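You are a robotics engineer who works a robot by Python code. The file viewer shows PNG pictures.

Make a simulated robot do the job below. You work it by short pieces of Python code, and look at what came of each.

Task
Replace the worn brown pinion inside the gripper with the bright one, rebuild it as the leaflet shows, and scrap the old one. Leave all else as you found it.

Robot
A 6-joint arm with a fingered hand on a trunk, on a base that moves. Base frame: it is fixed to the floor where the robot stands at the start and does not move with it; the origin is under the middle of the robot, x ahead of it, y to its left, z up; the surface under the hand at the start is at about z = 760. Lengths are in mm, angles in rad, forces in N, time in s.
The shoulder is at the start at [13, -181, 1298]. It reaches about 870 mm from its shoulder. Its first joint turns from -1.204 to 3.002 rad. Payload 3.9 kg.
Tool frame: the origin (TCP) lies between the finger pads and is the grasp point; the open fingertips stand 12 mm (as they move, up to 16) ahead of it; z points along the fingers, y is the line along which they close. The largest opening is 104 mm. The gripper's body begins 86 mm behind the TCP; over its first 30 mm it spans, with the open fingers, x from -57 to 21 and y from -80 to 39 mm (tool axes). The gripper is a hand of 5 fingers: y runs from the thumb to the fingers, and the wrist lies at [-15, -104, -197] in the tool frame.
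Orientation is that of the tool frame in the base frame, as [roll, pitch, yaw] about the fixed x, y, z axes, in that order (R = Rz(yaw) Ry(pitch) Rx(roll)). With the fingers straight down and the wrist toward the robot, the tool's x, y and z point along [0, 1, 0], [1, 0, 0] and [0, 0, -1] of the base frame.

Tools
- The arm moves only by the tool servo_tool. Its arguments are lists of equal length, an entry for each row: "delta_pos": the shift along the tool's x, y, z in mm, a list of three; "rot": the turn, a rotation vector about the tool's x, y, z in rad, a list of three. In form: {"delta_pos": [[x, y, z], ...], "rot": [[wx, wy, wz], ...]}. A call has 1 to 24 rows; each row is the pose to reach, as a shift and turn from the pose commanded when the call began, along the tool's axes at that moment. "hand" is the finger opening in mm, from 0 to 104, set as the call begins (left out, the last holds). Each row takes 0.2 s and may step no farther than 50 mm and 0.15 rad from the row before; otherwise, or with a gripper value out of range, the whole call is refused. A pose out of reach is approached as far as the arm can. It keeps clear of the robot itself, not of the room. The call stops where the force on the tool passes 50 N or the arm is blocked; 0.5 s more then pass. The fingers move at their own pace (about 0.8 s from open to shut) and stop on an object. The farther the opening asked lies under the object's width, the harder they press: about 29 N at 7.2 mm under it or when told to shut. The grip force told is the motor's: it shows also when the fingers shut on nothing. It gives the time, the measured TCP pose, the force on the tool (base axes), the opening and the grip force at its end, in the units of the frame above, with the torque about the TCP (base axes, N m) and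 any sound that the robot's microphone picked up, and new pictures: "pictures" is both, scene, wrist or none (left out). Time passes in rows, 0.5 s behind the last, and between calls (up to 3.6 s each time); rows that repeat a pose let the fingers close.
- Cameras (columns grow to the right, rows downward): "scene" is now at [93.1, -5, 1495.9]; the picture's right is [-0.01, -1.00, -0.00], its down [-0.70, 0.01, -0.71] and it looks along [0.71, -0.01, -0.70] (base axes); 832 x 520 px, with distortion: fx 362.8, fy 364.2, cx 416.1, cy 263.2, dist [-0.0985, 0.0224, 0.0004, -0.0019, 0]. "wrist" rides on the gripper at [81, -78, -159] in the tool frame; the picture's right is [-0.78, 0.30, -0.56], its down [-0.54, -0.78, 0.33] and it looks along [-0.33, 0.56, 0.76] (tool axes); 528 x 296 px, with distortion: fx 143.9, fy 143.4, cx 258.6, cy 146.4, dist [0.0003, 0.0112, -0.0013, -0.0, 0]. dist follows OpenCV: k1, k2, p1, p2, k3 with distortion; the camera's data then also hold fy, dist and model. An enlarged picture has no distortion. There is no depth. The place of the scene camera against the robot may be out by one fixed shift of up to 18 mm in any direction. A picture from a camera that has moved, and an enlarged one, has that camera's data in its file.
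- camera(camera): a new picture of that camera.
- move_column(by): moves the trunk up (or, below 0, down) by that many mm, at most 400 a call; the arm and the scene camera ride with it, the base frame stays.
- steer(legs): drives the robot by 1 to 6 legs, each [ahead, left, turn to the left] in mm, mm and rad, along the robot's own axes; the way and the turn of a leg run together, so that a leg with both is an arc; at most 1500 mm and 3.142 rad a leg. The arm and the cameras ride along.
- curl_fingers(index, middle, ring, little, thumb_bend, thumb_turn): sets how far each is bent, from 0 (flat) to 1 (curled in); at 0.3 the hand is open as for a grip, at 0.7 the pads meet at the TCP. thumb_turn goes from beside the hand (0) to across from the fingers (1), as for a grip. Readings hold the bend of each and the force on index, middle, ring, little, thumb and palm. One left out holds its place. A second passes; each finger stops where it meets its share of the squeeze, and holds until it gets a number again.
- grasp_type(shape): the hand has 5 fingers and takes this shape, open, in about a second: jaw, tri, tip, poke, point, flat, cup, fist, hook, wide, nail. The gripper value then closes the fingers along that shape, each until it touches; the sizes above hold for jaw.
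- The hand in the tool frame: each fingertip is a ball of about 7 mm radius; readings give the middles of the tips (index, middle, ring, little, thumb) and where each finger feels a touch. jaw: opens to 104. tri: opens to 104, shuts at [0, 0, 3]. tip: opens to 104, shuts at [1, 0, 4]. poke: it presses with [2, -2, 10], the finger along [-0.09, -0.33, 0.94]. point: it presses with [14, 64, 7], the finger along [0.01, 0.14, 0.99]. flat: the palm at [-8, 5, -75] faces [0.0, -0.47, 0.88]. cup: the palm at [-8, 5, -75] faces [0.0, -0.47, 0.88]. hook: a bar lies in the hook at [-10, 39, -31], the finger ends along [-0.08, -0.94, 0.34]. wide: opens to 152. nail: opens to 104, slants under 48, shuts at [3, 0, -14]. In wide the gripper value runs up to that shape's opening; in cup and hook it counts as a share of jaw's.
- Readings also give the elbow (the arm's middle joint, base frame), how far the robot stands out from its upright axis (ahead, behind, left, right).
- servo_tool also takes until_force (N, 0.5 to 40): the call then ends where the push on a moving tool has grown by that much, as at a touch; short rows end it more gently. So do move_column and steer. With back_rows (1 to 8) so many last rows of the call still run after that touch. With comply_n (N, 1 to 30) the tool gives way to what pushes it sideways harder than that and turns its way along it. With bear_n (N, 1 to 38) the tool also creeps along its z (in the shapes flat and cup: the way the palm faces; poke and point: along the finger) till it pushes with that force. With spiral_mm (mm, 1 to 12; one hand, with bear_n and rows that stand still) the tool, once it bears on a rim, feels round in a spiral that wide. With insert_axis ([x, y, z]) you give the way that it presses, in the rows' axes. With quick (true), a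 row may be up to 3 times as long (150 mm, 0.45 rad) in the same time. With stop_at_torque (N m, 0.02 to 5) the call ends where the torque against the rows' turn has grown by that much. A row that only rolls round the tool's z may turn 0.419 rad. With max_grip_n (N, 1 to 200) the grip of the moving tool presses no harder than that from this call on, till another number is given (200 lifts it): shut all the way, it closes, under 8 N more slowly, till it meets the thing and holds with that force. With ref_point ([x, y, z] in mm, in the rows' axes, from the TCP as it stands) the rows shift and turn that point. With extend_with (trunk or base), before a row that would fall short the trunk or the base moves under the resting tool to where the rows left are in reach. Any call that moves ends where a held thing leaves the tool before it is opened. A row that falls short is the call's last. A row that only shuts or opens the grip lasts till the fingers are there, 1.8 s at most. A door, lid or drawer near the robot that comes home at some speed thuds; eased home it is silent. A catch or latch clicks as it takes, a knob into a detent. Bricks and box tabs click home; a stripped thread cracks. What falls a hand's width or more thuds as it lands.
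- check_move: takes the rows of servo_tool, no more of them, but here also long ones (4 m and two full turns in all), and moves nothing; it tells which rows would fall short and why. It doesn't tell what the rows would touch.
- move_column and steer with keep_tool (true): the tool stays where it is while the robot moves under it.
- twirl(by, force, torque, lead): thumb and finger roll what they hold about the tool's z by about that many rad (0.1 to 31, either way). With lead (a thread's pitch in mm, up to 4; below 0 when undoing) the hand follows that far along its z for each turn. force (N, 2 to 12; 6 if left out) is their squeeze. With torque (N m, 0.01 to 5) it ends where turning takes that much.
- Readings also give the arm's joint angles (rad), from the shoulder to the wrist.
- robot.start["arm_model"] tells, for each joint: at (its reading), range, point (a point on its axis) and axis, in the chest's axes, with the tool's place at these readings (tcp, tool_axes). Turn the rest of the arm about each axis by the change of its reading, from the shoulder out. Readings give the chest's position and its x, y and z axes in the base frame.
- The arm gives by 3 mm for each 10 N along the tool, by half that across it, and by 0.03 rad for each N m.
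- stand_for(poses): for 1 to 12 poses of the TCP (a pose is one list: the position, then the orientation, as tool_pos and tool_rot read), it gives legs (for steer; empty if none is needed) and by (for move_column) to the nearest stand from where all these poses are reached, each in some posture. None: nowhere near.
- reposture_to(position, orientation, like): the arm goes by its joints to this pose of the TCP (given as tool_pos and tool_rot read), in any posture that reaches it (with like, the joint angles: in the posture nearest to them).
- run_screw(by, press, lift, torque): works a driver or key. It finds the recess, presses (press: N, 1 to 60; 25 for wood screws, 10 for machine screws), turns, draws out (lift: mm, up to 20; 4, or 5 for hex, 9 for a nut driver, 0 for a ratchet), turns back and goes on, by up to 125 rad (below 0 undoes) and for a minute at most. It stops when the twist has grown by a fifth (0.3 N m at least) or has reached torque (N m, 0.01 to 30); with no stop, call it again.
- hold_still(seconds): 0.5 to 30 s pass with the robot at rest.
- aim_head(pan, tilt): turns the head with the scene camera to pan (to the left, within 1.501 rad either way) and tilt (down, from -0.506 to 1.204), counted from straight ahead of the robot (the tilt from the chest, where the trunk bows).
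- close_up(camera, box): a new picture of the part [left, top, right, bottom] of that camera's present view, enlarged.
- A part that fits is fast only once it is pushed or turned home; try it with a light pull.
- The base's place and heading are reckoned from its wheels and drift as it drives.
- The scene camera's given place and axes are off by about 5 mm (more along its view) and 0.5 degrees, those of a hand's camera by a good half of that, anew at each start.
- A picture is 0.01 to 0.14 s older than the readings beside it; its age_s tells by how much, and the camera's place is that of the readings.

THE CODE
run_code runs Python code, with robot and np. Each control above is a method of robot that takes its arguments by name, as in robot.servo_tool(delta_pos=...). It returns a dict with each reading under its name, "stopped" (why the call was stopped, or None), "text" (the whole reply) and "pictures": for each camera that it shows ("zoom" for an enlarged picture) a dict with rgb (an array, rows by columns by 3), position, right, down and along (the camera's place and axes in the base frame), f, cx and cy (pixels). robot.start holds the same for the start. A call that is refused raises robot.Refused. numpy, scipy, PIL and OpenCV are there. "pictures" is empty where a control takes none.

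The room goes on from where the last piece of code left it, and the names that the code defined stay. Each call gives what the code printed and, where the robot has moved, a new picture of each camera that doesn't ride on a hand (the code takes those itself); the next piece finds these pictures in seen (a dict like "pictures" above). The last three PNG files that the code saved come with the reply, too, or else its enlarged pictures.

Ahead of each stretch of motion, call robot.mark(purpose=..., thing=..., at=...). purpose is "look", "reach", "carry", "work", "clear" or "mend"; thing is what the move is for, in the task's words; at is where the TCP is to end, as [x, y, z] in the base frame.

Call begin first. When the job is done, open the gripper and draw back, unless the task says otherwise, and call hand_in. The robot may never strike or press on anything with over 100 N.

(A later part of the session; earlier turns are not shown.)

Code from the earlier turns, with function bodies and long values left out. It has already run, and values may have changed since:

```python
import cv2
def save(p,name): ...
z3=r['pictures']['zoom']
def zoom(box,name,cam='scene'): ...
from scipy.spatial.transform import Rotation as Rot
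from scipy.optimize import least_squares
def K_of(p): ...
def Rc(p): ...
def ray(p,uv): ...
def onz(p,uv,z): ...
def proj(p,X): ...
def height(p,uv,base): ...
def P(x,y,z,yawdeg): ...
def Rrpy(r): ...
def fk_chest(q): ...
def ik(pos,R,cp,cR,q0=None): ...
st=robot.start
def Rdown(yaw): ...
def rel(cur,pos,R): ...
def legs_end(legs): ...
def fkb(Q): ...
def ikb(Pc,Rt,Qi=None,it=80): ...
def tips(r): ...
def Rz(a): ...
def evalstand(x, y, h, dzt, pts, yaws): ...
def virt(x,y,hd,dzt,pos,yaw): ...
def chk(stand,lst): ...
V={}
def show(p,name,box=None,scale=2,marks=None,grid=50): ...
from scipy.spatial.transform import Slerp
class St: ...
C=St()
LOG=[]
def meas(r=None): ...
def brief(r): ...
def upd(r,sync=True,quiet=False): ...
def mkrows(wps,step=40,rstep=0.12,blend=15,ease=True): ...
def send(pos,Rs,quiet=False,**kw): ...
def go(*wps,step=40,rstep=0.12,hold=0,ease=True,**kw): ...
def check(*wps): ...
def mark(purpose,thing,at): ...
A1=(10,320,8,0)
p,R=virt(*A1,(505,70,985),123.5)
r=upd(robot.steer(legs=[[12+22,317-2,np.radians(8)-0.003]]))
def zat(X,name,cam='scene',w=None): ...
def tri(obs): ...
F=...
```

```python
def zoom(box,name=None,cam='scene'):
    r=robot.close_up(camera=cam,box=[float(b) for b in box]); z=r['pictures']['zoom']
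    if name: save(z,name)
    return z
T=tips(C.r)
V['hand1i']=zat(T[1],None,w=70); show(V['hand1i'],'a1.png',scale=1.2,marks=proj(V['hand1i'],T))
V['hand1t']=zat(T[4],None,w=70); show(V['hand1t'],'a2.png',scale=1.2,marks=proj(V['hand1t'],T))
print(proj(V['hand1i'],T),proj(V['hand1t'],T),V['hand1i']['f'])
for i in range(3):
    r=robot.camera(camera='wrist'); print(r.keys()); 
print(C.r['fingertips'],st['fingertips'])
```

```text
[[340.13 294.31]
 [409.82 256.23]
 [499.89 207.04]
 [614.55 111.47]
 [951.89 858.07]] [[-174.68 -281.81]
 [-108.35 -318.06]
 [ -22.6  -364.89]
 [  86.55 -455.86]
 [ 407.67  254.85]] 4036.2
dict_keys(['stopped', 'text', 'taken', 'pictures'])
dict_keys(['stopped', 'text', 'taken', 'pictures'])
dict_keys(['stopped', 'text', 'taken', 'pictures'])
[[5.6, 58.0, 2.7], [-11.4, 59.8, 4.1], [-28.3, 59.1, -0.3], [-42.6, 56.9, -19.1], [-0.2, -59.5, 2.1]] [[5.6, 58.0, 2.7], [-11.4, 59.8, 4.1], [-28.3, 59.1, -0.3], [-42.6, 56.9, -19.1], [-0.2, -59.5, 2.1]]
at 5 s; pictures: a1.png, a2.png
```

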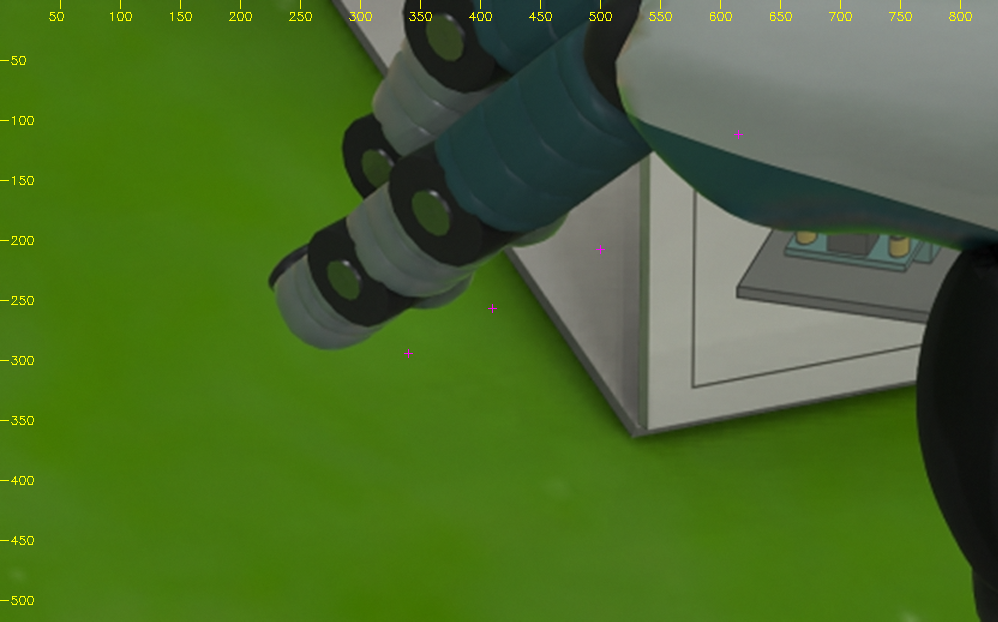

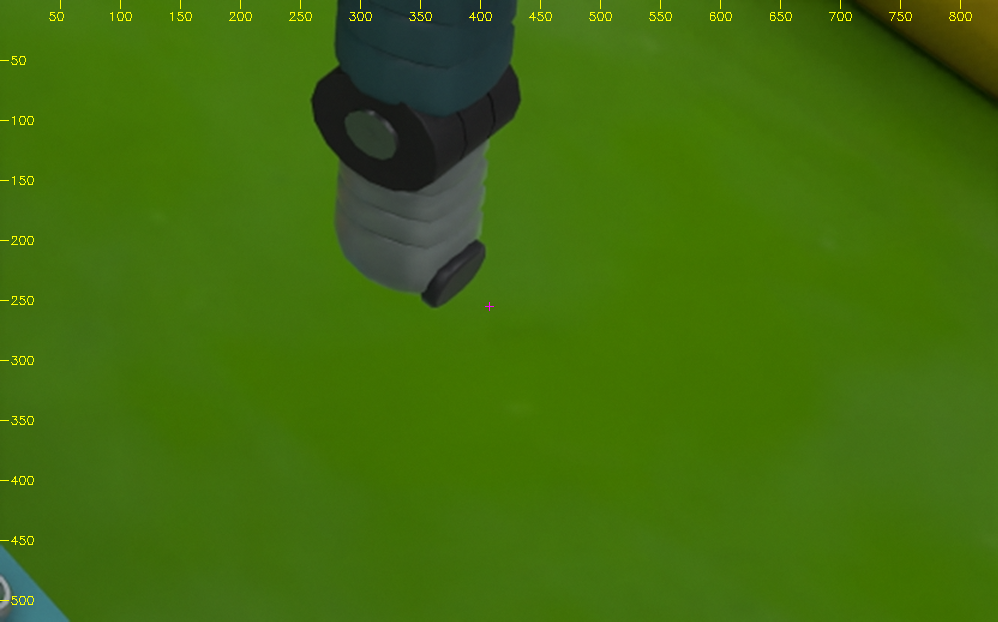

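```python
V['h1']=zat((830,215,790),'a1.png')
V['wh1']=zat((820,215,790),None,'wrist',w=88); show(V['wh1'],'a2.png',scale=2)
V['d1']=zat((945,535,900),'a3.png')
```

```text
at 5 s; pictures: a1.png, a2.png, a3.png
```

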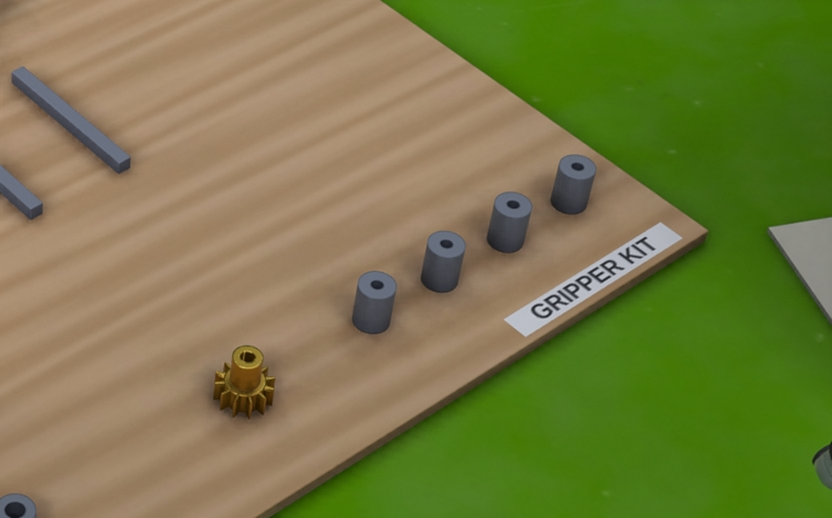

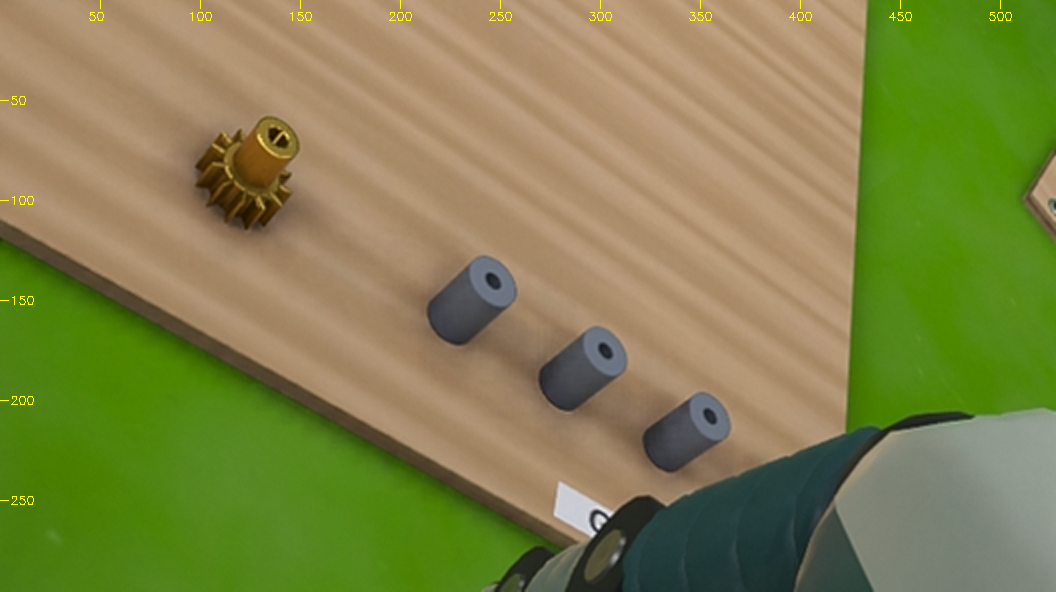

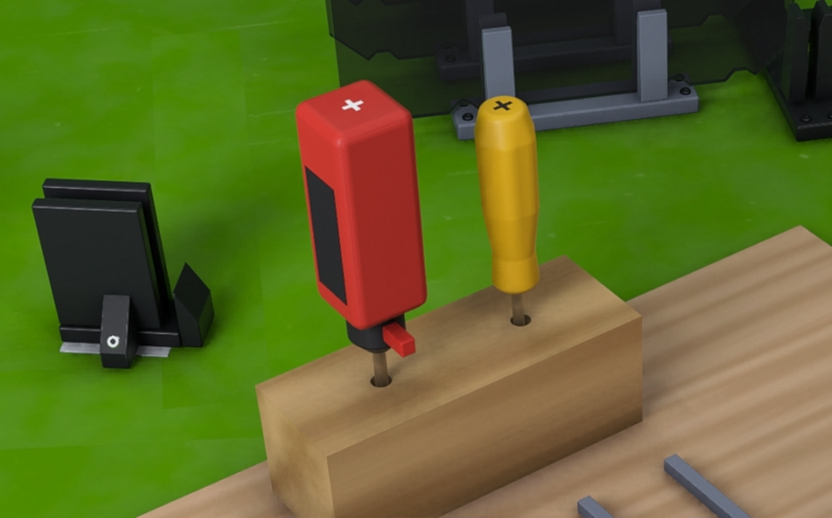

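```python
V['c1']=zoom([300,270,439,357],'a1.png'); V['c1'].update(tool=meas(),cam='scene')
V['wc1']=zoom([165,25,253,75],None,'wrist'); V['wc1'].update(tool=meas(),cam='wrist'); show(V['wc1'],'a2.png',scale=2)
V['wt1']=zoom([95,0,183,50],None,'wrist'); V['wt1'].update(tool=meas(),cam='wrist'); show(V['wt1'],'a3.png',scale=2)
```

```text
at 5 s; pictures: a1.png, a2.png, a3.png
```

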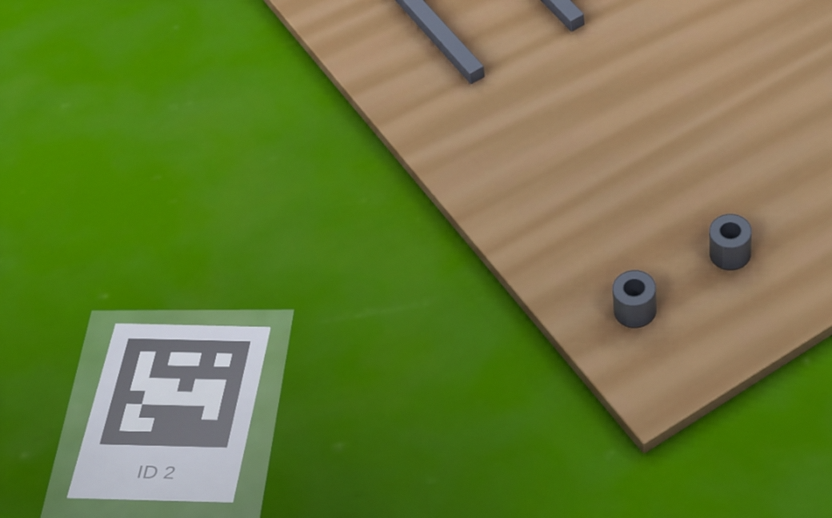

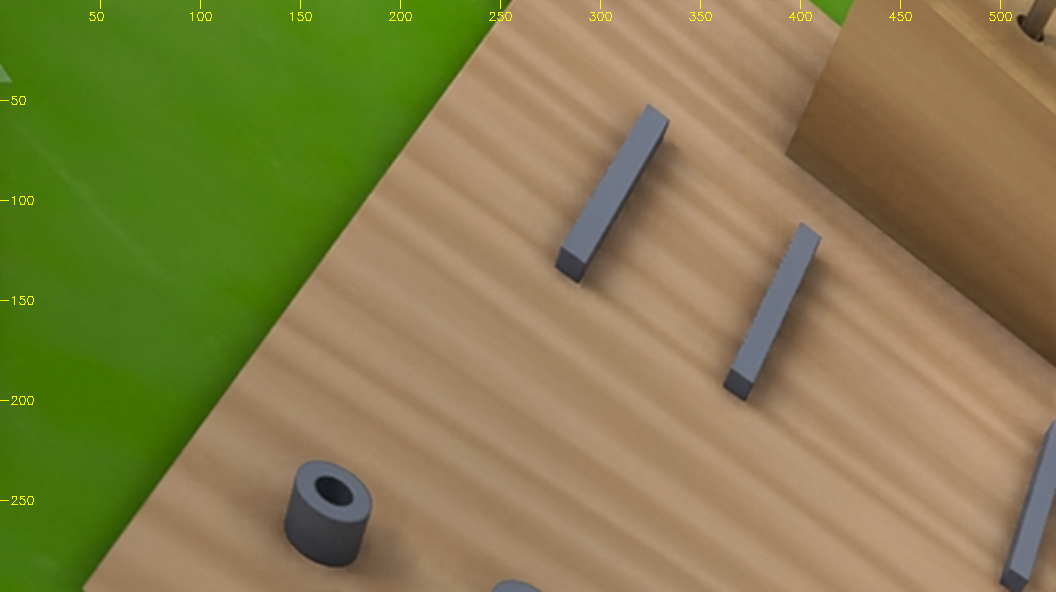

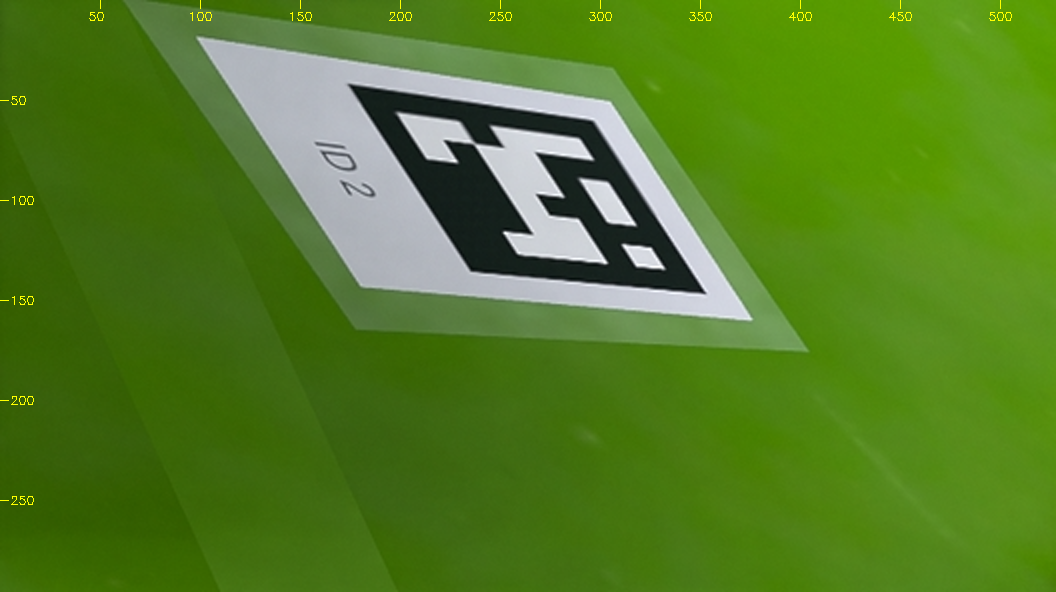

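```python
for k in V: V[k].setdefault('cam','wrist' if k.startswith('w') else 'scene')
for k in ('g0','g0b','h0','d0','s0','hand0'): V[k]['stand']=0
for k in V: V[k].setdefault('stand',1)
V['b0']=z3; z3.update(cam='scene',stand=0)
STAND={0:(0,0,0.003),1:(11.7,320.3,0.129)}
OBS=[];FIX=[]
def ob(view,d,s=1.0):
    global OBS
    OBS=[o for o in OBS if not(o[0]==view and o[1] in d)]
    for k,uv in d.items(): OBS.append((view,k,np.array(uv,float),s))
for k in F: ob(k,F[k],1.2)
ob('h0',dict(h1=(298,282),h2=(389.5,228.5),h3=(476,176.5),h4=(560,126.5),pin=(125,379),bR=(717,187),lab1=(462,307)))
ob('h1',dict(h1=(377,284.5),h2=(446.5,244),h3=(513,204.5),h4=(577.5,166.5),pin=(247.5,356),bR=(708,232),lab1=(504,319)))
ob('wh1',dict(h1=(246.3,140.3),h2=(302.5,175),h3=(355,208),pin=(139,69),lab1=(280,241)))
ob('c1',dict(t1=(127.5,339),t2=(250.5,341),t3=(227,447),t4=(99.5,444.5),p1=(114.5,323.5),p2=(270.5,327),p3=(233,502),p4=(67,498),d1=(634,287.5),d2=(730.5,230.5),bF=(644.5,444),r1=(484,66)))
ob('wt1',dict(t1=(297,60.5),t2=(353,146.5),t3=(235,135),t4=(173.5,42),p1=(305.5,51),p2=(376,160),p3=(180,143.5),p4=(98,18)))
ob('wc1',dict(d1=(167,245.3),r1=(292.5,130)))
ob('b0',dict(d1=(306,428),d2=(358,396.5),bF=(302,498)),1.5)
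ob('d0',dict(dtop=(209,77),ytop=(396,67.5),dh=(333,336),yh=(484,267),k1=(263,408),k2=(605,258),k3=(209,350),k4=(543,204)),1.5)
ob('d1',dict(dtop=(352,104.5),ytop=(503,105),dh=(381,381.5),yh=(520,320),k1=(327,456),k2=(643,315),k3=(256,385),k4=(566,255)),1.5)
T=tips(C.r)
FIX=[('hand1i',T[0],(275,245),5),('hand1t',T[4],(340,190),10),('whand1',T[0],(266,147),2.5),('whand1',T[1],(334,199),2.5),('whand1',T[2],(414,239),2.5),('whand1t',T[4],(260,158),8),('hand0',tips(st)[4],(260,434),6)]
ZG=[['FL','FR','BL','BR'],['sBL','sFL','sFR','sBR'],['L1','L2','L3','L4','R1','R2','R3','R4'],['h1','h2','h3','h4'],['t1','t2','t3','t4','p1','p2','p3','p4'],['d1','d2'],['bR','bF','lab1'],['k1','k2','k3','k4','dh','yh']]
ZFIX={}
CAL=dict(wrist=np.zeros(6),scene=np.zeros(6),shift=np.zeros(3),stand={}); PTS={}
REF=1
def cpose(p,cal=None,world=True):
    cal=cal or CAL; c=cal[p['cam']]; R=p.get('_R'); 
    if R is None: R=p['_R']=Rc(p)
    pos=np.array(p['position'],float)+R.T@c[:3]; R=Rot.from_rotvec(c[3:]).as_matrix()@R
    s=p.get('stand',C.stand); x,y,h=STAND[s]
    if p['cam']=='scene': pos=pos+Rz(h)@cal['shift']
    if 'jit' in cal and p.get('pid') in cal['jit']:
        j=cal['jit'][p['pid']]; pos=pos+j[:3]; R=R@Rot.from_rotvec(j[3:]).as_matrix().T
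    if world and s in cal['stand']:
        d=cal['stand'][s]; o=np.array([x,y,0]); pos=Rz(d[2])@(pos-o)+o+[d[0],d[1],0]; R=R@Rz(d[2]).T
    return pos,R
def o2w(X,s=None,cal=None):
    cal=cal or CAL; s=C.stand if s is None else s
    if s not in cal['stand']: return np.array(X,float)
    d=cal['stand'][s]; o=np.array([*STAND[s][:2],0]); return (np.array(X,float)-o)@Rz(d[2]).T+o+[d[0],d[1],0]
def w2o(X,s=None):
    s=C.stand if s is None else s
    if s not in CAL['stand']: return np.array(X,float)
    d=CAL['stand'][s]; o=np.array([*STAND[s][:2],0]); return (np.array(X,float)-o-[d[0],d[1],0])@Rz(d[2])+o
def cc(p,cal=None,world=True):
    pos,R=cpose(p,cal,world); q=dict(p); q.update(position=pos,right=R[0],down=R[1],along=R[2]); q.pop('_R',None); return q
C.stand=1
def BA(verbose=True,fixcal=False):
    names=sorted({o[1] for o in OBS if sum(1 for b in OBS if b[1]==o[1])>1})
    obs=[o for o in OBS if o[1] in names]
    stands=sorted({V[o[0]]['stand'] for o in obs}-{REF})
    pids=sorted({V[o[0]]['pid'] for o in obs if 'pid' in V[o[0]]})
    views=sorted({o[0] for o in obs}|{f[0] for f in FIX})
    X0=np.array([PTS[k] if k in PTS else tri([(cc(V[o[0]]),o[2]) for o in obs if o[1]==k])[0] for k in names])
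    x0=np.r_[CAL['wrist'],CAL['scene'],CAL['shift'],np.ravel([CAL['stand'].get(s,np.zeros(3)) for s in stands]),np.ravel([CAL.get('jit',{}).get(s,np.zeros(6)) for s in pids]),X0.ravel()]
    ns=15+3*len(stands); nj=ns+6*len(pids)
    def unpack(x): return dict(wrist=x[:6],scene=x[6:12],shift=x[12:15],stand={s:x[15+3*i:18+3*i] for i,s in enumerate(stands)},jit={s:x[ns+6*i:ns+6*i+6] for i,s in enumerate(pids)}),x[nj:].reshape(-1,3)
    ni={k:i for i,k in enumerate(names)}
    byv={v:[o for o in obs if o[0]==v] for v in views}
    pre={v:(np.array([ni[o[1]] for o in l],int),np.array([o[2] for o in l]).reshape(-1,2),np.array([o[3] for o in l])) for v,l in byv.items()}
    def pj(p,pose,X):
        c=(X-pose[0])@pose[1].T; return c[:,:2]/c[:,2:]*p['f']+[p['cx'],p['cy']]
    def f(x,det=False):
        cal,X=unpack(x); out=[]; dd={}
        poses={v:cpose(V[v],cal) for v in views}
        for v in views:
            i,uv,s=pre[v]
            if len(i): e=pj(V[v],poses[v],X[i])-uv; out.append((e/s[:,None]).ravel()); dd[v]=e
        for j,(v,Xf,uv,s) in enumerate(FIX):
            c2=dict(cal); c2.pop('jit')
            e=pj(V[v],cpose(V[v],c2,False) if V[v]['cam']=='wrist' else cpose(V[v],cal,False),Xf[None])[0]-uv; out.append(e/s); dd['fix%d'%j+v]=e[None]
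        for gq in ZG:
            z=np.array([X[ni[k],2] for k in gq if k in ni])
            if len(z)>1: out.append((z-z.mean())/0.15)
        for k,(z,s) in ZFIX.items():
            if k in ni: out.append([(X[ni[k],2]-z)/s])
        out+= [x[:3]/1.8,x[3:6]/0.003,x[6:9]/4,x[9:12]/0.007,x[12:15]/9]
        for s in stands: out.append(cal['stand'][s]/[25,25,0.04])
        for s in pids: out.append(cal['jit'][s]/[.3,.3,.3,.001,.001,.001])
        return dd if det else np.concatenate(out)
    sc=np.r_[[1,1,1,.003,.003,.003]*2,1,1,1,[1,1,.003]*len(stands),[1,1,1,.003,.003,.003]*len(pids),np.ones(X0.size)]
    s=least_squares(f,x0,x_scale=sc,loss='soft_l1',f_scale=2,max_nfev=30)
    cal,X=unpack(s.x); old=dict(CAL['stand']); CAL.update(cal); old.update(cal['stand']); CAL['stand']=old; PTS.update({k:X[i] for k,i in ni.items()})
    cov=np.linalg.pinv(s.jac.T@s.jac); sd=np.sqrt(np.diag(cov))
    if verbose:
        print('cost',s.cost,len(s.fun)); print('wrist',cal['wrist'][:3],np.degrees(cal['wrist'][3:]),'sd',sd[:3]); print('scene',cal['scene'][:3],np.degrees(cal['scene'][3:]),'shift',cal['shift'])
        for k in stands: print('stand',k,cal['stand'][k][:2],np.degrees(cal['stand'][k][2]))
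        print({v:round(float(np.abs(e).max()),1) for v,e in f(s.x,True).items()})
    return {k:sd[nj+3*i:nj+3*i+3] for k,i in ni.items()}
sd=BA()
for k in sd: print(k,PTS[k],sd[k])
```

```text
cost 68.26038576018166 280
wrist [0.28 0.23 1.12] [-0.13  0.12 -0.11] sd [0.59 0.59 1.15]
scene [ 1.18  1.05 -1.47] [-0.36 -0.01 -0.64] shift [-10.14  -6.3    1.35]
stand 0 [-0.03 -0.97] -0.3254355343620235
{'b0': 2.1, 'c1': 0.5, 'd0': 3.0, 'd1': 2.2, 'g0b': 3.2, 'g1': 4.8, 'h0': 0.4, 'h1': 0.7, 'w1': 10.9, 'wc1': 0.3, 'wh1': 0.4, 'wt1': 0.5, 'fix0hand1i': 6.0, 'fix1hand1t': 5.1, 'fix2whand1': 1.8, 'fix3whand1': 3.1, 'fix4whand1': 3.0, 'fix5whand1t': 4.5, 'fix6hand0': 3.6}
BL [463.96 187.94 853.73] [1.07 0.9  2.66]
BR [534.44  76.52 853.7 ] [1.69 1.01 2.67]
FL [397.65 145.57 853.75] [0.91 0.7  2.66]
FR [466.82  35.55 853.75] [1.13 0.85 2.66]
L1 [450.38 155.17 931.61] [0.91 0.66 1.98]
L2 [460.6  139.6  931.67] [0.96 0.56 1.98]
L3 [441.76 127.23 931.68] [0.88 0.51 1.97]
L4 [432.07 143.23 931.64] [0.85 0.6  1.97]
R1 [488.54  96.04 931.65] [1.12 0.43 1.98]
R2 [498.48  80.75 931.68] [1.19 0.49 1.98]
R3 [479.51  68.31 931.66] [1.08 0.55 1.98]
R4 [469.93  84.01 931.65] [1.01 0.48 1.98]
bF [563.18 399.49 770.21] [2.   2.79 3.63]
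bR [880.97  57.31 770.21] [4.83 1.16 3.63]
brg [464.36 111.56 864.48] [1.09 0.49 2.69]
d1 [627.37 411.96 785.51] [2.46 2.93 3.48]
d2 [661.38 375.31 785.51] [2.79 2.6  3.49]
dh [927.71 546.86 842.57] [5.62 4.46 3.54]
dtop [928.4  545.61 998.38] [6.   4.58 2.78]
h1 [802.57 222.02 795.23] [3.96 1.39 3.37]
h2 [832.95 189.12 795.23] [4.26 1.22 3.37]
h3 [863.61 156.45 795.24] [4.57 1.11 3.37]
h4 [894.38 123.49 795.23] [4.88 1.11 3.37]
k1 [868.63 561.1  842.57] [5.06 4.54 3.54]
k2 [994.9  421.92 842.56] [6.35 3.4  3.54]
k3 [918.46 608.47 842.57] [5.54 5.02 3.54]
k4 [1046.17  469.96  842.58] [6.81 3.89 3.54]
lab1 [811.1  160.12 770.23] [4.12 1.02 3.63]
p1 [602.91 630.34 762.37] [2.54 4.98 3.77]
p2 [607.83 564.48 762.41] [2.49 4.36 3.77]
p3 [524.28 557.58 762.39] [1.91 4.28 3.76]
p4 [519.16 623.29 762.4 ] [2.   4.9  3.77]
pin [749.31 280.38 797.19] [3.54 1.81 3.43]
r1 [749.95 498.29 779.39] [3.64 3.82 3.7 ]
sBL [461.65 174.82 857.23] [1.04 0.8  2.63]
sFL [409.5  141.36 857.21] [0.89 0.65 2.63]
sFR [468.63  48.75 857.2 ] [1.12 0.75 2.63]
t1 [595.87 622.48 762.37] [2.48 4.91 3.77]
t2 [599.97 571.04 762.41] [2.44 4.42 3.77]
t3 [548.52 566.92 762.42] [2.07 4.37 3.77]
t4 [544.36 618.13 762.39] [2.13 4.85 3.77]
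yh [986.13 485.39 842.57] [6.19 3.95 3.54]
ytop [984.89 487.4  968.31] [6.59 4.08 3.03]
at 5 s; pictures: none, as the robot has not moved
```

```python
OBS=[o for o in OBS if not(o[0]=='w1' and o[1]=='BR')]
ZFIX['t1']=(760.3,1.5)
sd=BA()
def gframe():
    O=np.mean([PTS[k] for k in ('FL','FR','BL')],0); O=(PTS['FR']+PTS['BL'])/2
    a=PTS['FR']-PTS['FL']+PTS['sFR']-PTS['sFL']; b=PTS['BL']-PTS['FL']+PTS['sBL']-PTS['sFL']
    ang=(np.arctan2(a[1],a[0])*2+(np.arctan2(b[1],b[0])-np.pi/2))/3
    return O,ang
GO,GA=gframe(); print(GO,np.degrees(GA))
def G(a,b=None,c=None):
    X=np.array(a,float) if b is None else np.array([a,b,c],float); return GO+X@Rz(GA).T
def Gi(X): return (np.array(X)-GO)@Rz(GA)
for k in ('FL','FR','BL','sFL','sFR','sBL','brg','L1','L2','L3','L4','R1','R2','R3','R4'): print(k,Gi(PTS[k]))
show(V['g1'],'a1.png',(290,0,650,330),3,grid=20)
show(V['g0b'],'a2.png',(180,20,560,410),2.6,grid=20)
show(V['w1'],'a3.png',(120,10,510,296),2.6,grid=20)
```

```text
cost 45.71441492550056 276
wrist [0.36 0.09 1.06] [-0.09  0.13 -0.08] sd [0.6  0.57 1.15]
scene [ 1.08  1.02 -1.63] [-0.35  0.   -0.62] shift [-10.82  -5.73   2.  ]
stand 0 [-0.02 -1.91] -0.3483722960264378
{'b0': 2.3, 'c1': 0.5, 'd0': 2.9, 'd1': 2.1, 'g0b': 3.0, 'g1': 3.7, 'h0': 0.5, 'h1': 0.6, 'w1': 3.7, 'wc1': 0.3, 'wh1': 0.4, 'wt1': 0.5, 'fix0hand1i': 5.1, 'fix1hand1t': 4.1, 'fix2whand1': 1.6, 'fix3whand1': 3.3, 'fix4whand1': 2.7, 'fix5whand1t': 3.9, 'fix6hand0': 3.0}
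[465.38 111.77 853.05] -57.548971314839186
FL [-64.98 -39.1    0.01]
FR [ 65.19 -39.76   0.01]
BL [-65.19  39.76  -0.01]
sFL [-55.02 -31.23   3.04]
sFR [ 55.18 -30.97   3.03]
sBL [-55.27  30.93   3.06]
brg [-0.24 -0.77 10.26]
L1 [-44.71  10.89  77.59]
L2 [-26.01  11.16  77.66]
L3 [-25.68 -11.45  77.66]
L4 [-44.45 -11.06  77.63]
R1 [25.94 11.4  77.63]
R2 [44.23 11.57 77.66]
R3 [ 44.55 -11.19  77.65]
R4 [ 26.1  -10.85  77.63]
at 5 s; pictures: a1.png, a2.png, a3.png
```

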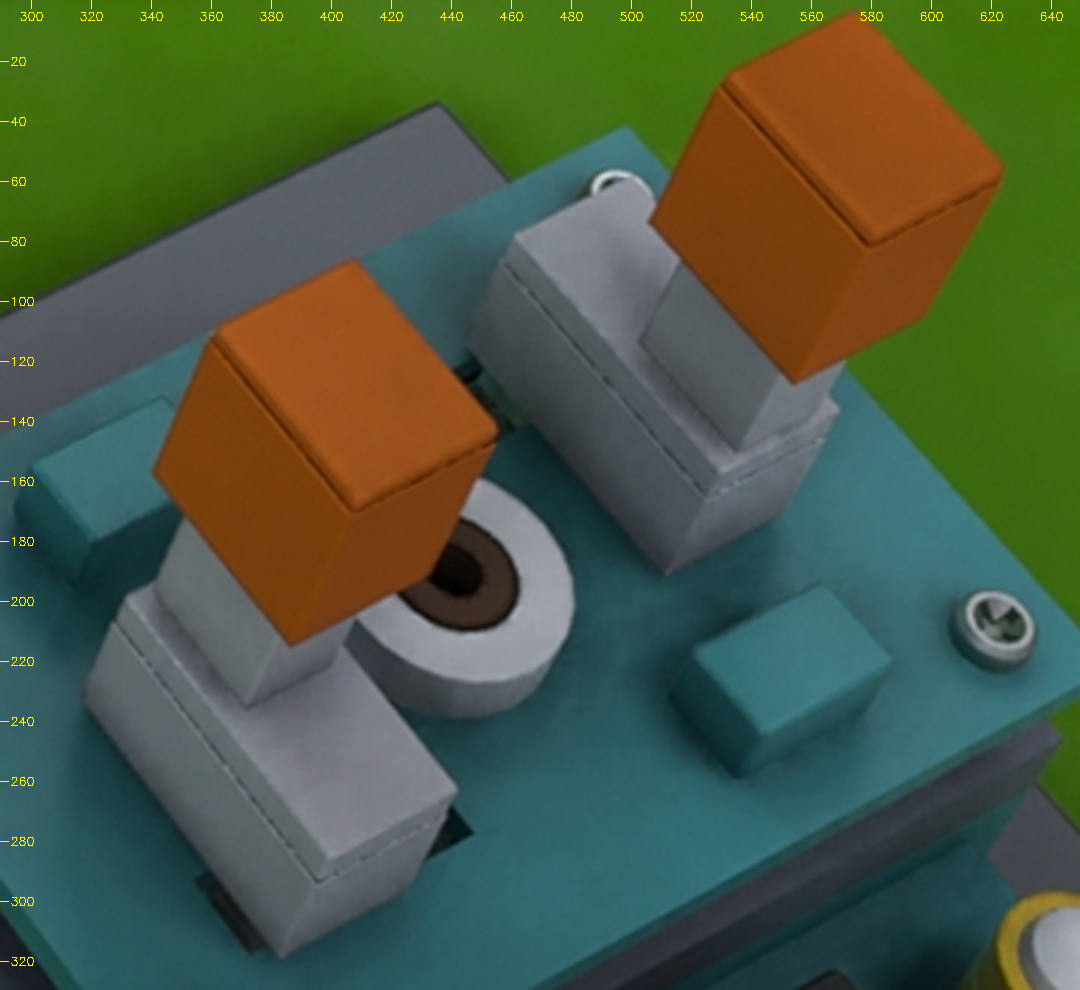

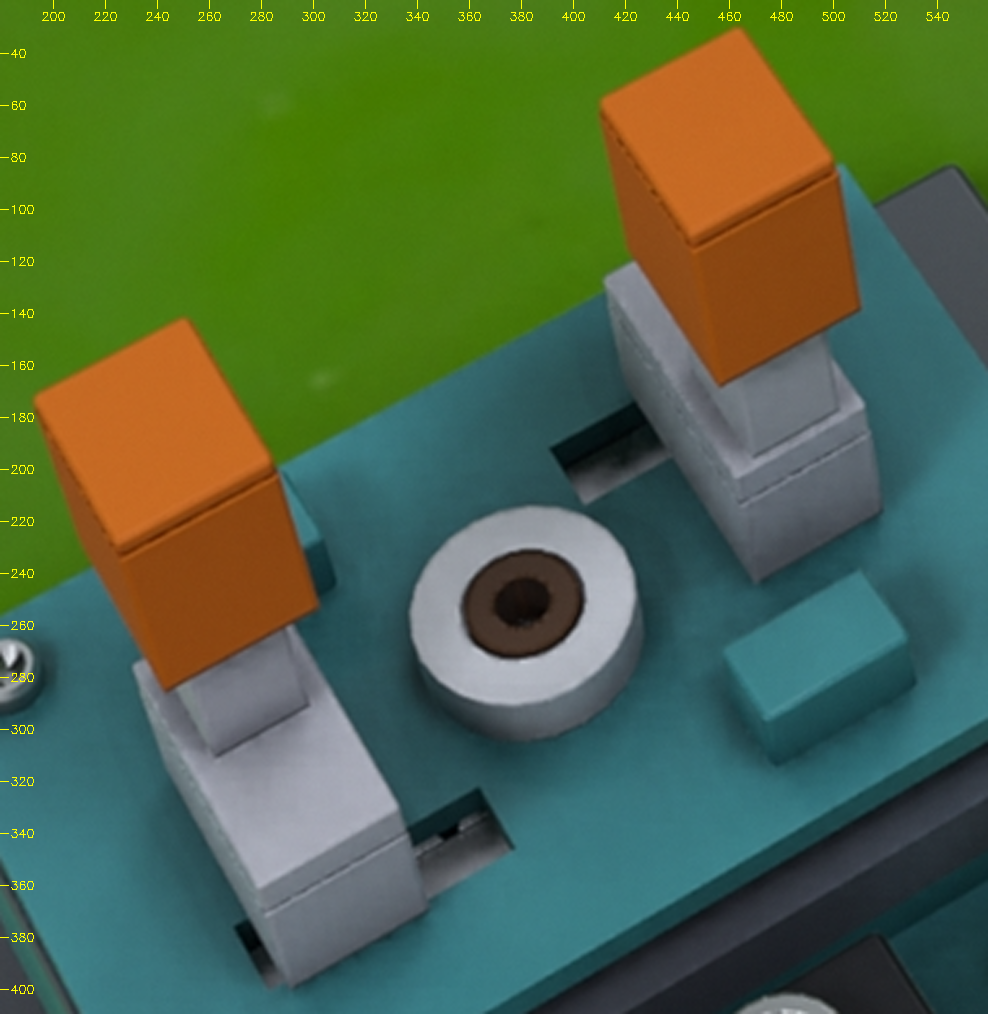

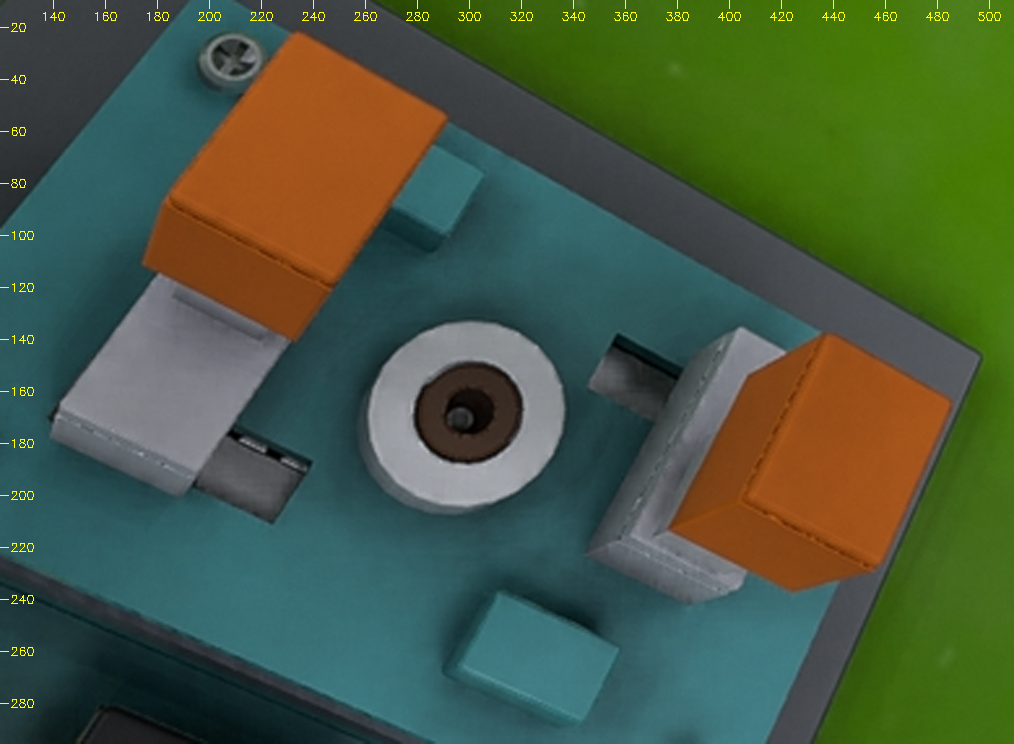

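```python
def T3(**kw):
    X,e=tri([(cc(V[k]),uv) for k,uv in kw.items()]); return Gi(X),round(e,2)
print('L top front-left',T3(g1=(399.5,287),g0b=(279.5,361),w1=(142.5,166)))
print('L top front-right',T3(g1=(442,262.5),g0b=(333,329),w1=(194,190)))
print('L top back-left',T3(g1=(332,198),g0b=(231,276)))
print('L bot front-left',T3(g1=(384,318),g0b=(291,399),w1=(138.5,177)))
print('L neck fl',T3(g1=(372.5,235),g0b=(263,310),w1=(186,124)))
print('L pad bot fl',T3(g1=(386.5,214.5),g0b=(243.5,285),w1=(175,111)))
print('R top front-left',T3(g1=(529.5,159),g0b=(462.5,204)))
print('R top front-right',T3(g1=(569,135.5),g0b=(512,175)))
print('R top back-left',T3(g1=(461.5,78),g0b=(412,127),w1=(404.5,135.5)))
print('R bot front-left',T3(g1=(512,190.5),g0b=(471,243),w1=(345,222)))
print('R neck fl',T3(g1=(536,149),g0b=(469,195)))
print('lug top fl',T3(g1=(544,243.5),g0b=(476,293.5),w1=(295,262)),'fr',T3(g1=(586.5,219),g0b=(528.5,264.5),w1=(345,286)),'bl',T3(g1=(521,216),g0b=(458,269.5),w1=(313,236.5)),'br',T3(g1=(563.5,194),g0b=(510.5,239),w1=(357.5,259.5)))
for uv in [(364,322.5),(377,346),(391.5,193),(404.5,213),(269.5,377)]: print('slot',Gi(onz(cc(V['g0b']),uv,GO[2])))
for uv in [(337,262),(425,250)]: print('brg',Gi(onz(cc(V['g0b']),uv,GO[2]+10)))
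```

```text
L top front-left (array([-43.88, -25.49,  24.32]), np.float64(0.23))
L top front-right (array([-26.61, -25.5 ,  25.51]), np.float64(0.35))
L top back-left (array([-44.16,   8.32,  25.29]), np.float64(0.31))
L bot front-left (array([-44.15, -25.65,   2.39]), np.float64(0.35))
L neck fl (array([-40.97,  -8.2 ,  25.95]), np.float64(0.23))
L pad bot fl (array([-44.47, -11.54,  48.43]), np.float64(0.2))
R top front-left (array([25.81, -9.09, 24.57]), np.float64(0.17))
R top front-right (array([43.73, -8.54, 24.9 ]), np.float64(0.07))
R top back-left (array([25.85, 25.18, 25.13]), np.float64(0.21))
R bot front-left (array([26.1 , -8.71,  1.83]), np.float64(0.41))
R neck fl (array([28.87, -8.12, 26.45]), np.float64(0.24))
lug top fl (array([ 16.42, -30.77,  11.07]), np.float64(1.3)) fr (array([ 35.86, -30.59,  10.45]), np.float64(0.4)) bl (array([ 16.62, -20.08,  10.88]), np.float64(0.36)) br (array([ 35.14, -20.44,  11.49]), np.float64(0.1))
slot [-14.37 -13.98   0.  ]
slot [-14.6  -23.46   0.  ]
slot [13.7  22.94  0.  ]
slot [13.81 13.87  0.  ]
slot [-46.45 -14.3    0.  ]
brg [-13.44   3.74  10.  ]
brg [11.32 -7.98 10.  ]
at 5 s; pictures: none, as the robot has not moved
```

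```python
YAW=np.degrees(GA)+180; print(YAW)
mark('reach','gripper finger',G(35,8.4,24))
r=upd(robot.grasp_type(shape='tri'),sync=False); print(r['fingertips'],r['bend'])
r=go((G(35,8.4,100),Rdown(YAW)),hand=58); print(r['fingertips'],r['bend'])
PID=[0]
def snap(name,X,cam,w=None,file=None):
    z=zat(X,file,cam,w); z['stand']=C.stand
    if cam=='wrist': z['pid']=C.r['time_s']
    V[name]=z; return z
z=snap('w2',G(20,0,30),'wrist',w=176); show(z,'a1.png',scale=2,marks=proj(cc(z),tips(C.r)))
z=snap('g2',G(35,0,90),'scene',w=170); show(z,'a2.png',scale=1.3,marks=proj(cc(z),tips(C.r)))
```

```text
122.45102868516082
t 5.6 pos [502.4  70.6 985.7] rpy [179.91  -0.17 122.9 ] F [-0.1, -0.6, 0.6] M [0.0, -0.04, 0.01] w 102.0 gf 0.1 ff [0.0, 0.1, 0.0, 0.0, 0.1, 0.0] stop None
[[7.9, 58.3, 2.8], [-9.1, 59.6, 3.9], [-25.5, -6.9, -51.9], [-37.3, -8.9, -55.4], [-0.2, -59.5, 2.1]] [0.31, 0.3, 0.93, 0.92, 0.3, 0.97]
t 6.3 pos [491.5  86.9 952.3] rpy [179.79  -0.17 122.33] F [0.6, -0.4, 0.7] M [-0.01, 0.0, -0.04] w 63.0 gf 3.0 ff [0.0, 0.0, 0.0, 0.0, 0.0, 0.1] stop None
   > joints allow a turn about the tool's z of: [2.094, -1.222]
[[9.4, 37.7, 3.4], [-8.2, 37.9, 3.6], [-25.5, -7.2, -54.7], [-35.6, -8.5, -61.6], [-0.5, -38.5, 2.5]] [0.46, 0.46, 0.95, 0.96, 0.45, 0.99]
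at 6 s; pictures: scene, a1.png, a2.png
```

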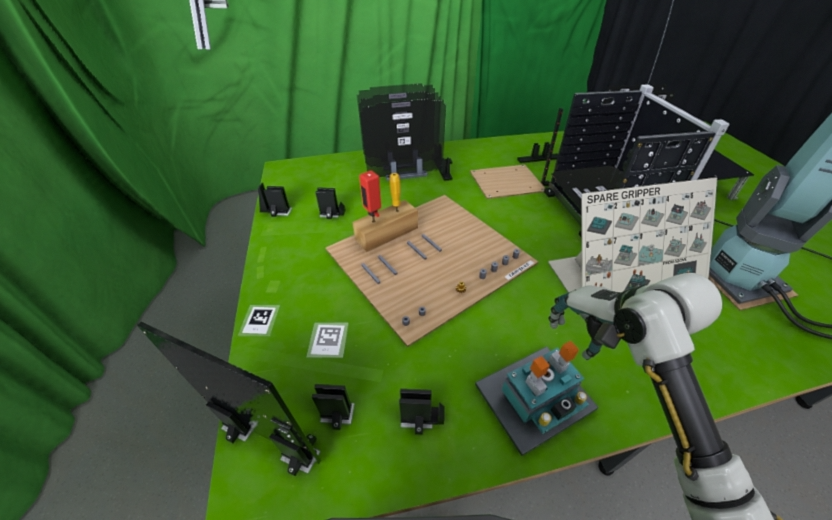

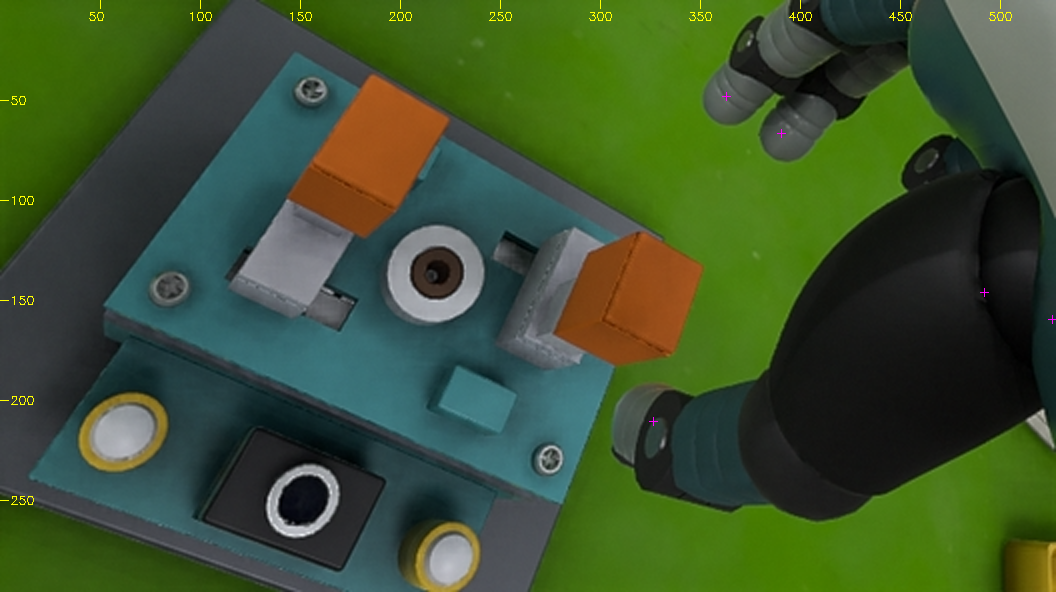

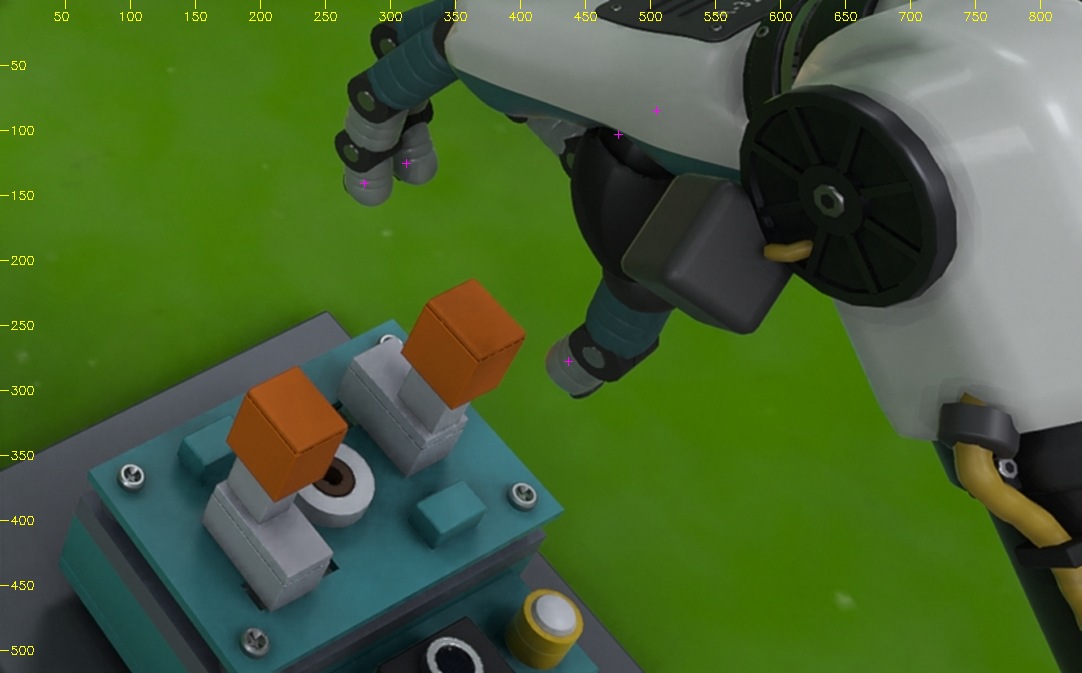

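```python
def Ti(X,pose=None):
    p,R=pose or meas(); return (np.array(X)-p)@R
for a,b in (((445,165),(488,165)),((392,218),(492,220)),((327,217),(456,274))):
    X,e=tri([(cc(V['w2']),a),(cc(V['g2']),b)]); print(Ti(X),e)
def refine_corner(p,uv,win=4):
    g_=cv2.cvtColor(p['rgb'],cv2.COLOR_RGB2GRAY).astype(np.float32)
    c=cv2.cornerSubPix(g_,np.array([[uv]],np.float32),(win,win),(-1,-1),(3,40,0.01)); return c[0,0]
ob('w2',dict(FL=(51.5,152),BL=(147.5,26),FR=(281,251.5),sBL=(155.3,44.5),sFL=(84.3,143),sFR=(274.5,229.5),brg=(218.3,136.3),L1=(185.5,36.5),L2=(225,59),L3=(197,103),L4=(156,81),R1=(320,115.5),R2=(351.5,133.5),R3=(335,176.5),R4=(301.5,159.5)),1.0)
T=tips(C.r)
FIX+=[('w2',T[0],(364.5,48.5),1.2),('w2',T[1],(393,67),1.2),('g2',T[0],(283,140),2),('g2',T[1],(318,124),2),('g2',T[4],(441,280),3)]
sd=BA(); GO,GA=gframe(); print(GO,np.degrees(GA),sd['FL'])
```

```text
[ 30.03 -46.24 -99.28] 0.38979112663506665
[  6.15 -46.1  -52.32] 0.6652517138119154
[  9.75 -46.73 -20.64] 0.8713753122619713
cost 63.88196447698108 322
wrist [-0.05 -0.05  1.3 ] [-0.11  0.09 -0.16] sd [0.56 0.56 1.07]
scene [ 0.88  1.1  -1.63] [-0.41 -0.04 -0.69] shift [-11.31  -4.58   1.81]
stand 0 [-0.8  -2.65] -0.34097580105817593
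{'b0': 2.2, 'c1': 0.5, 'd0': 2.8, 'd1': 2.1, 'g0b': 3.6, 'g1': 3.7, 'h0': 0.5, 'h1': 0.5, 'w1': 3.4, 'w2': 1.4, 'wc1': 0.4, 'wh1': 0.4, 'wt1': 0.5, 'fix0hand1i': 6.6, 'fix1hand1t': 2.1, 'fix2whand1': 2.6, 'fix3whand1': 2.3, 'fix4whand1': 4.4, 'fix5whand1t': 7.0, 'fix6hand0': 2.1, 'fix7w2': 0.9, 'fix8w2': 2.3, 'fix9g2': 1.3, 'fix10g2': 3.5, 'fix11g2': 3.0}
[465.88 112.44 851.89] -57.56875521138199 [0.8  0.62 1.27]
at 6 s; pictures: none, as the robot has not moved
```

```python
YAW=np.degrees(GA)+180
r=go((G(35.3,8.4,60),Rdown(YAW)),(G(35.3,10,31),Rdown(YAW)),hand=46,step=25); print(r['fingertips'],r['bend'])
print('tips in gripper frame',Gi(tips(r)))
z=snap('w3',G(30,5,22),'wrist',w=110); show(z,'a1.png',scale=2,marks=proj(cc(z),tips(C.r)))
z=snap('g3',G(25,0,30),'scene'); show(z,'a2.png',scale=1.3,marks=proj(cc(z),tips(C.r)))
```

```text
t 7.7 pos [492.9  87.8 880.1] rpy [179.91  -0.17 122.33] F [0.2, 0.0, -0.7] M [0.0, 0.03, 0.02] w 44.8 gf 0.0 ff [0.0, 0.0, 0.0, 0.1, 0.0, 0.0] stop None
   > joints allow a turn about the tool's z of: [2.443, -1.222]
[[8.6, 29.5, 3.9], [-7.7, 29.8, 4.3], [-24.9, -7.1, -55.9], [-37.7, -7.8, -62.4], [-0.3, -32.0, 2.5]] [0.52, 0.52, 0.95, 0.96, 0.54, 1.0]
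tips in gripper frame [[ 26.73  39.11  24.39]
 [ 43.03  39.38  23.94]
 [ 60.35   2.36  84.03]
 [ 73.16   1.62  90.49]
 [ 35.53 -22.41  25.66]]
at 8 s; pictures: scene, a1.png, a2.png
```

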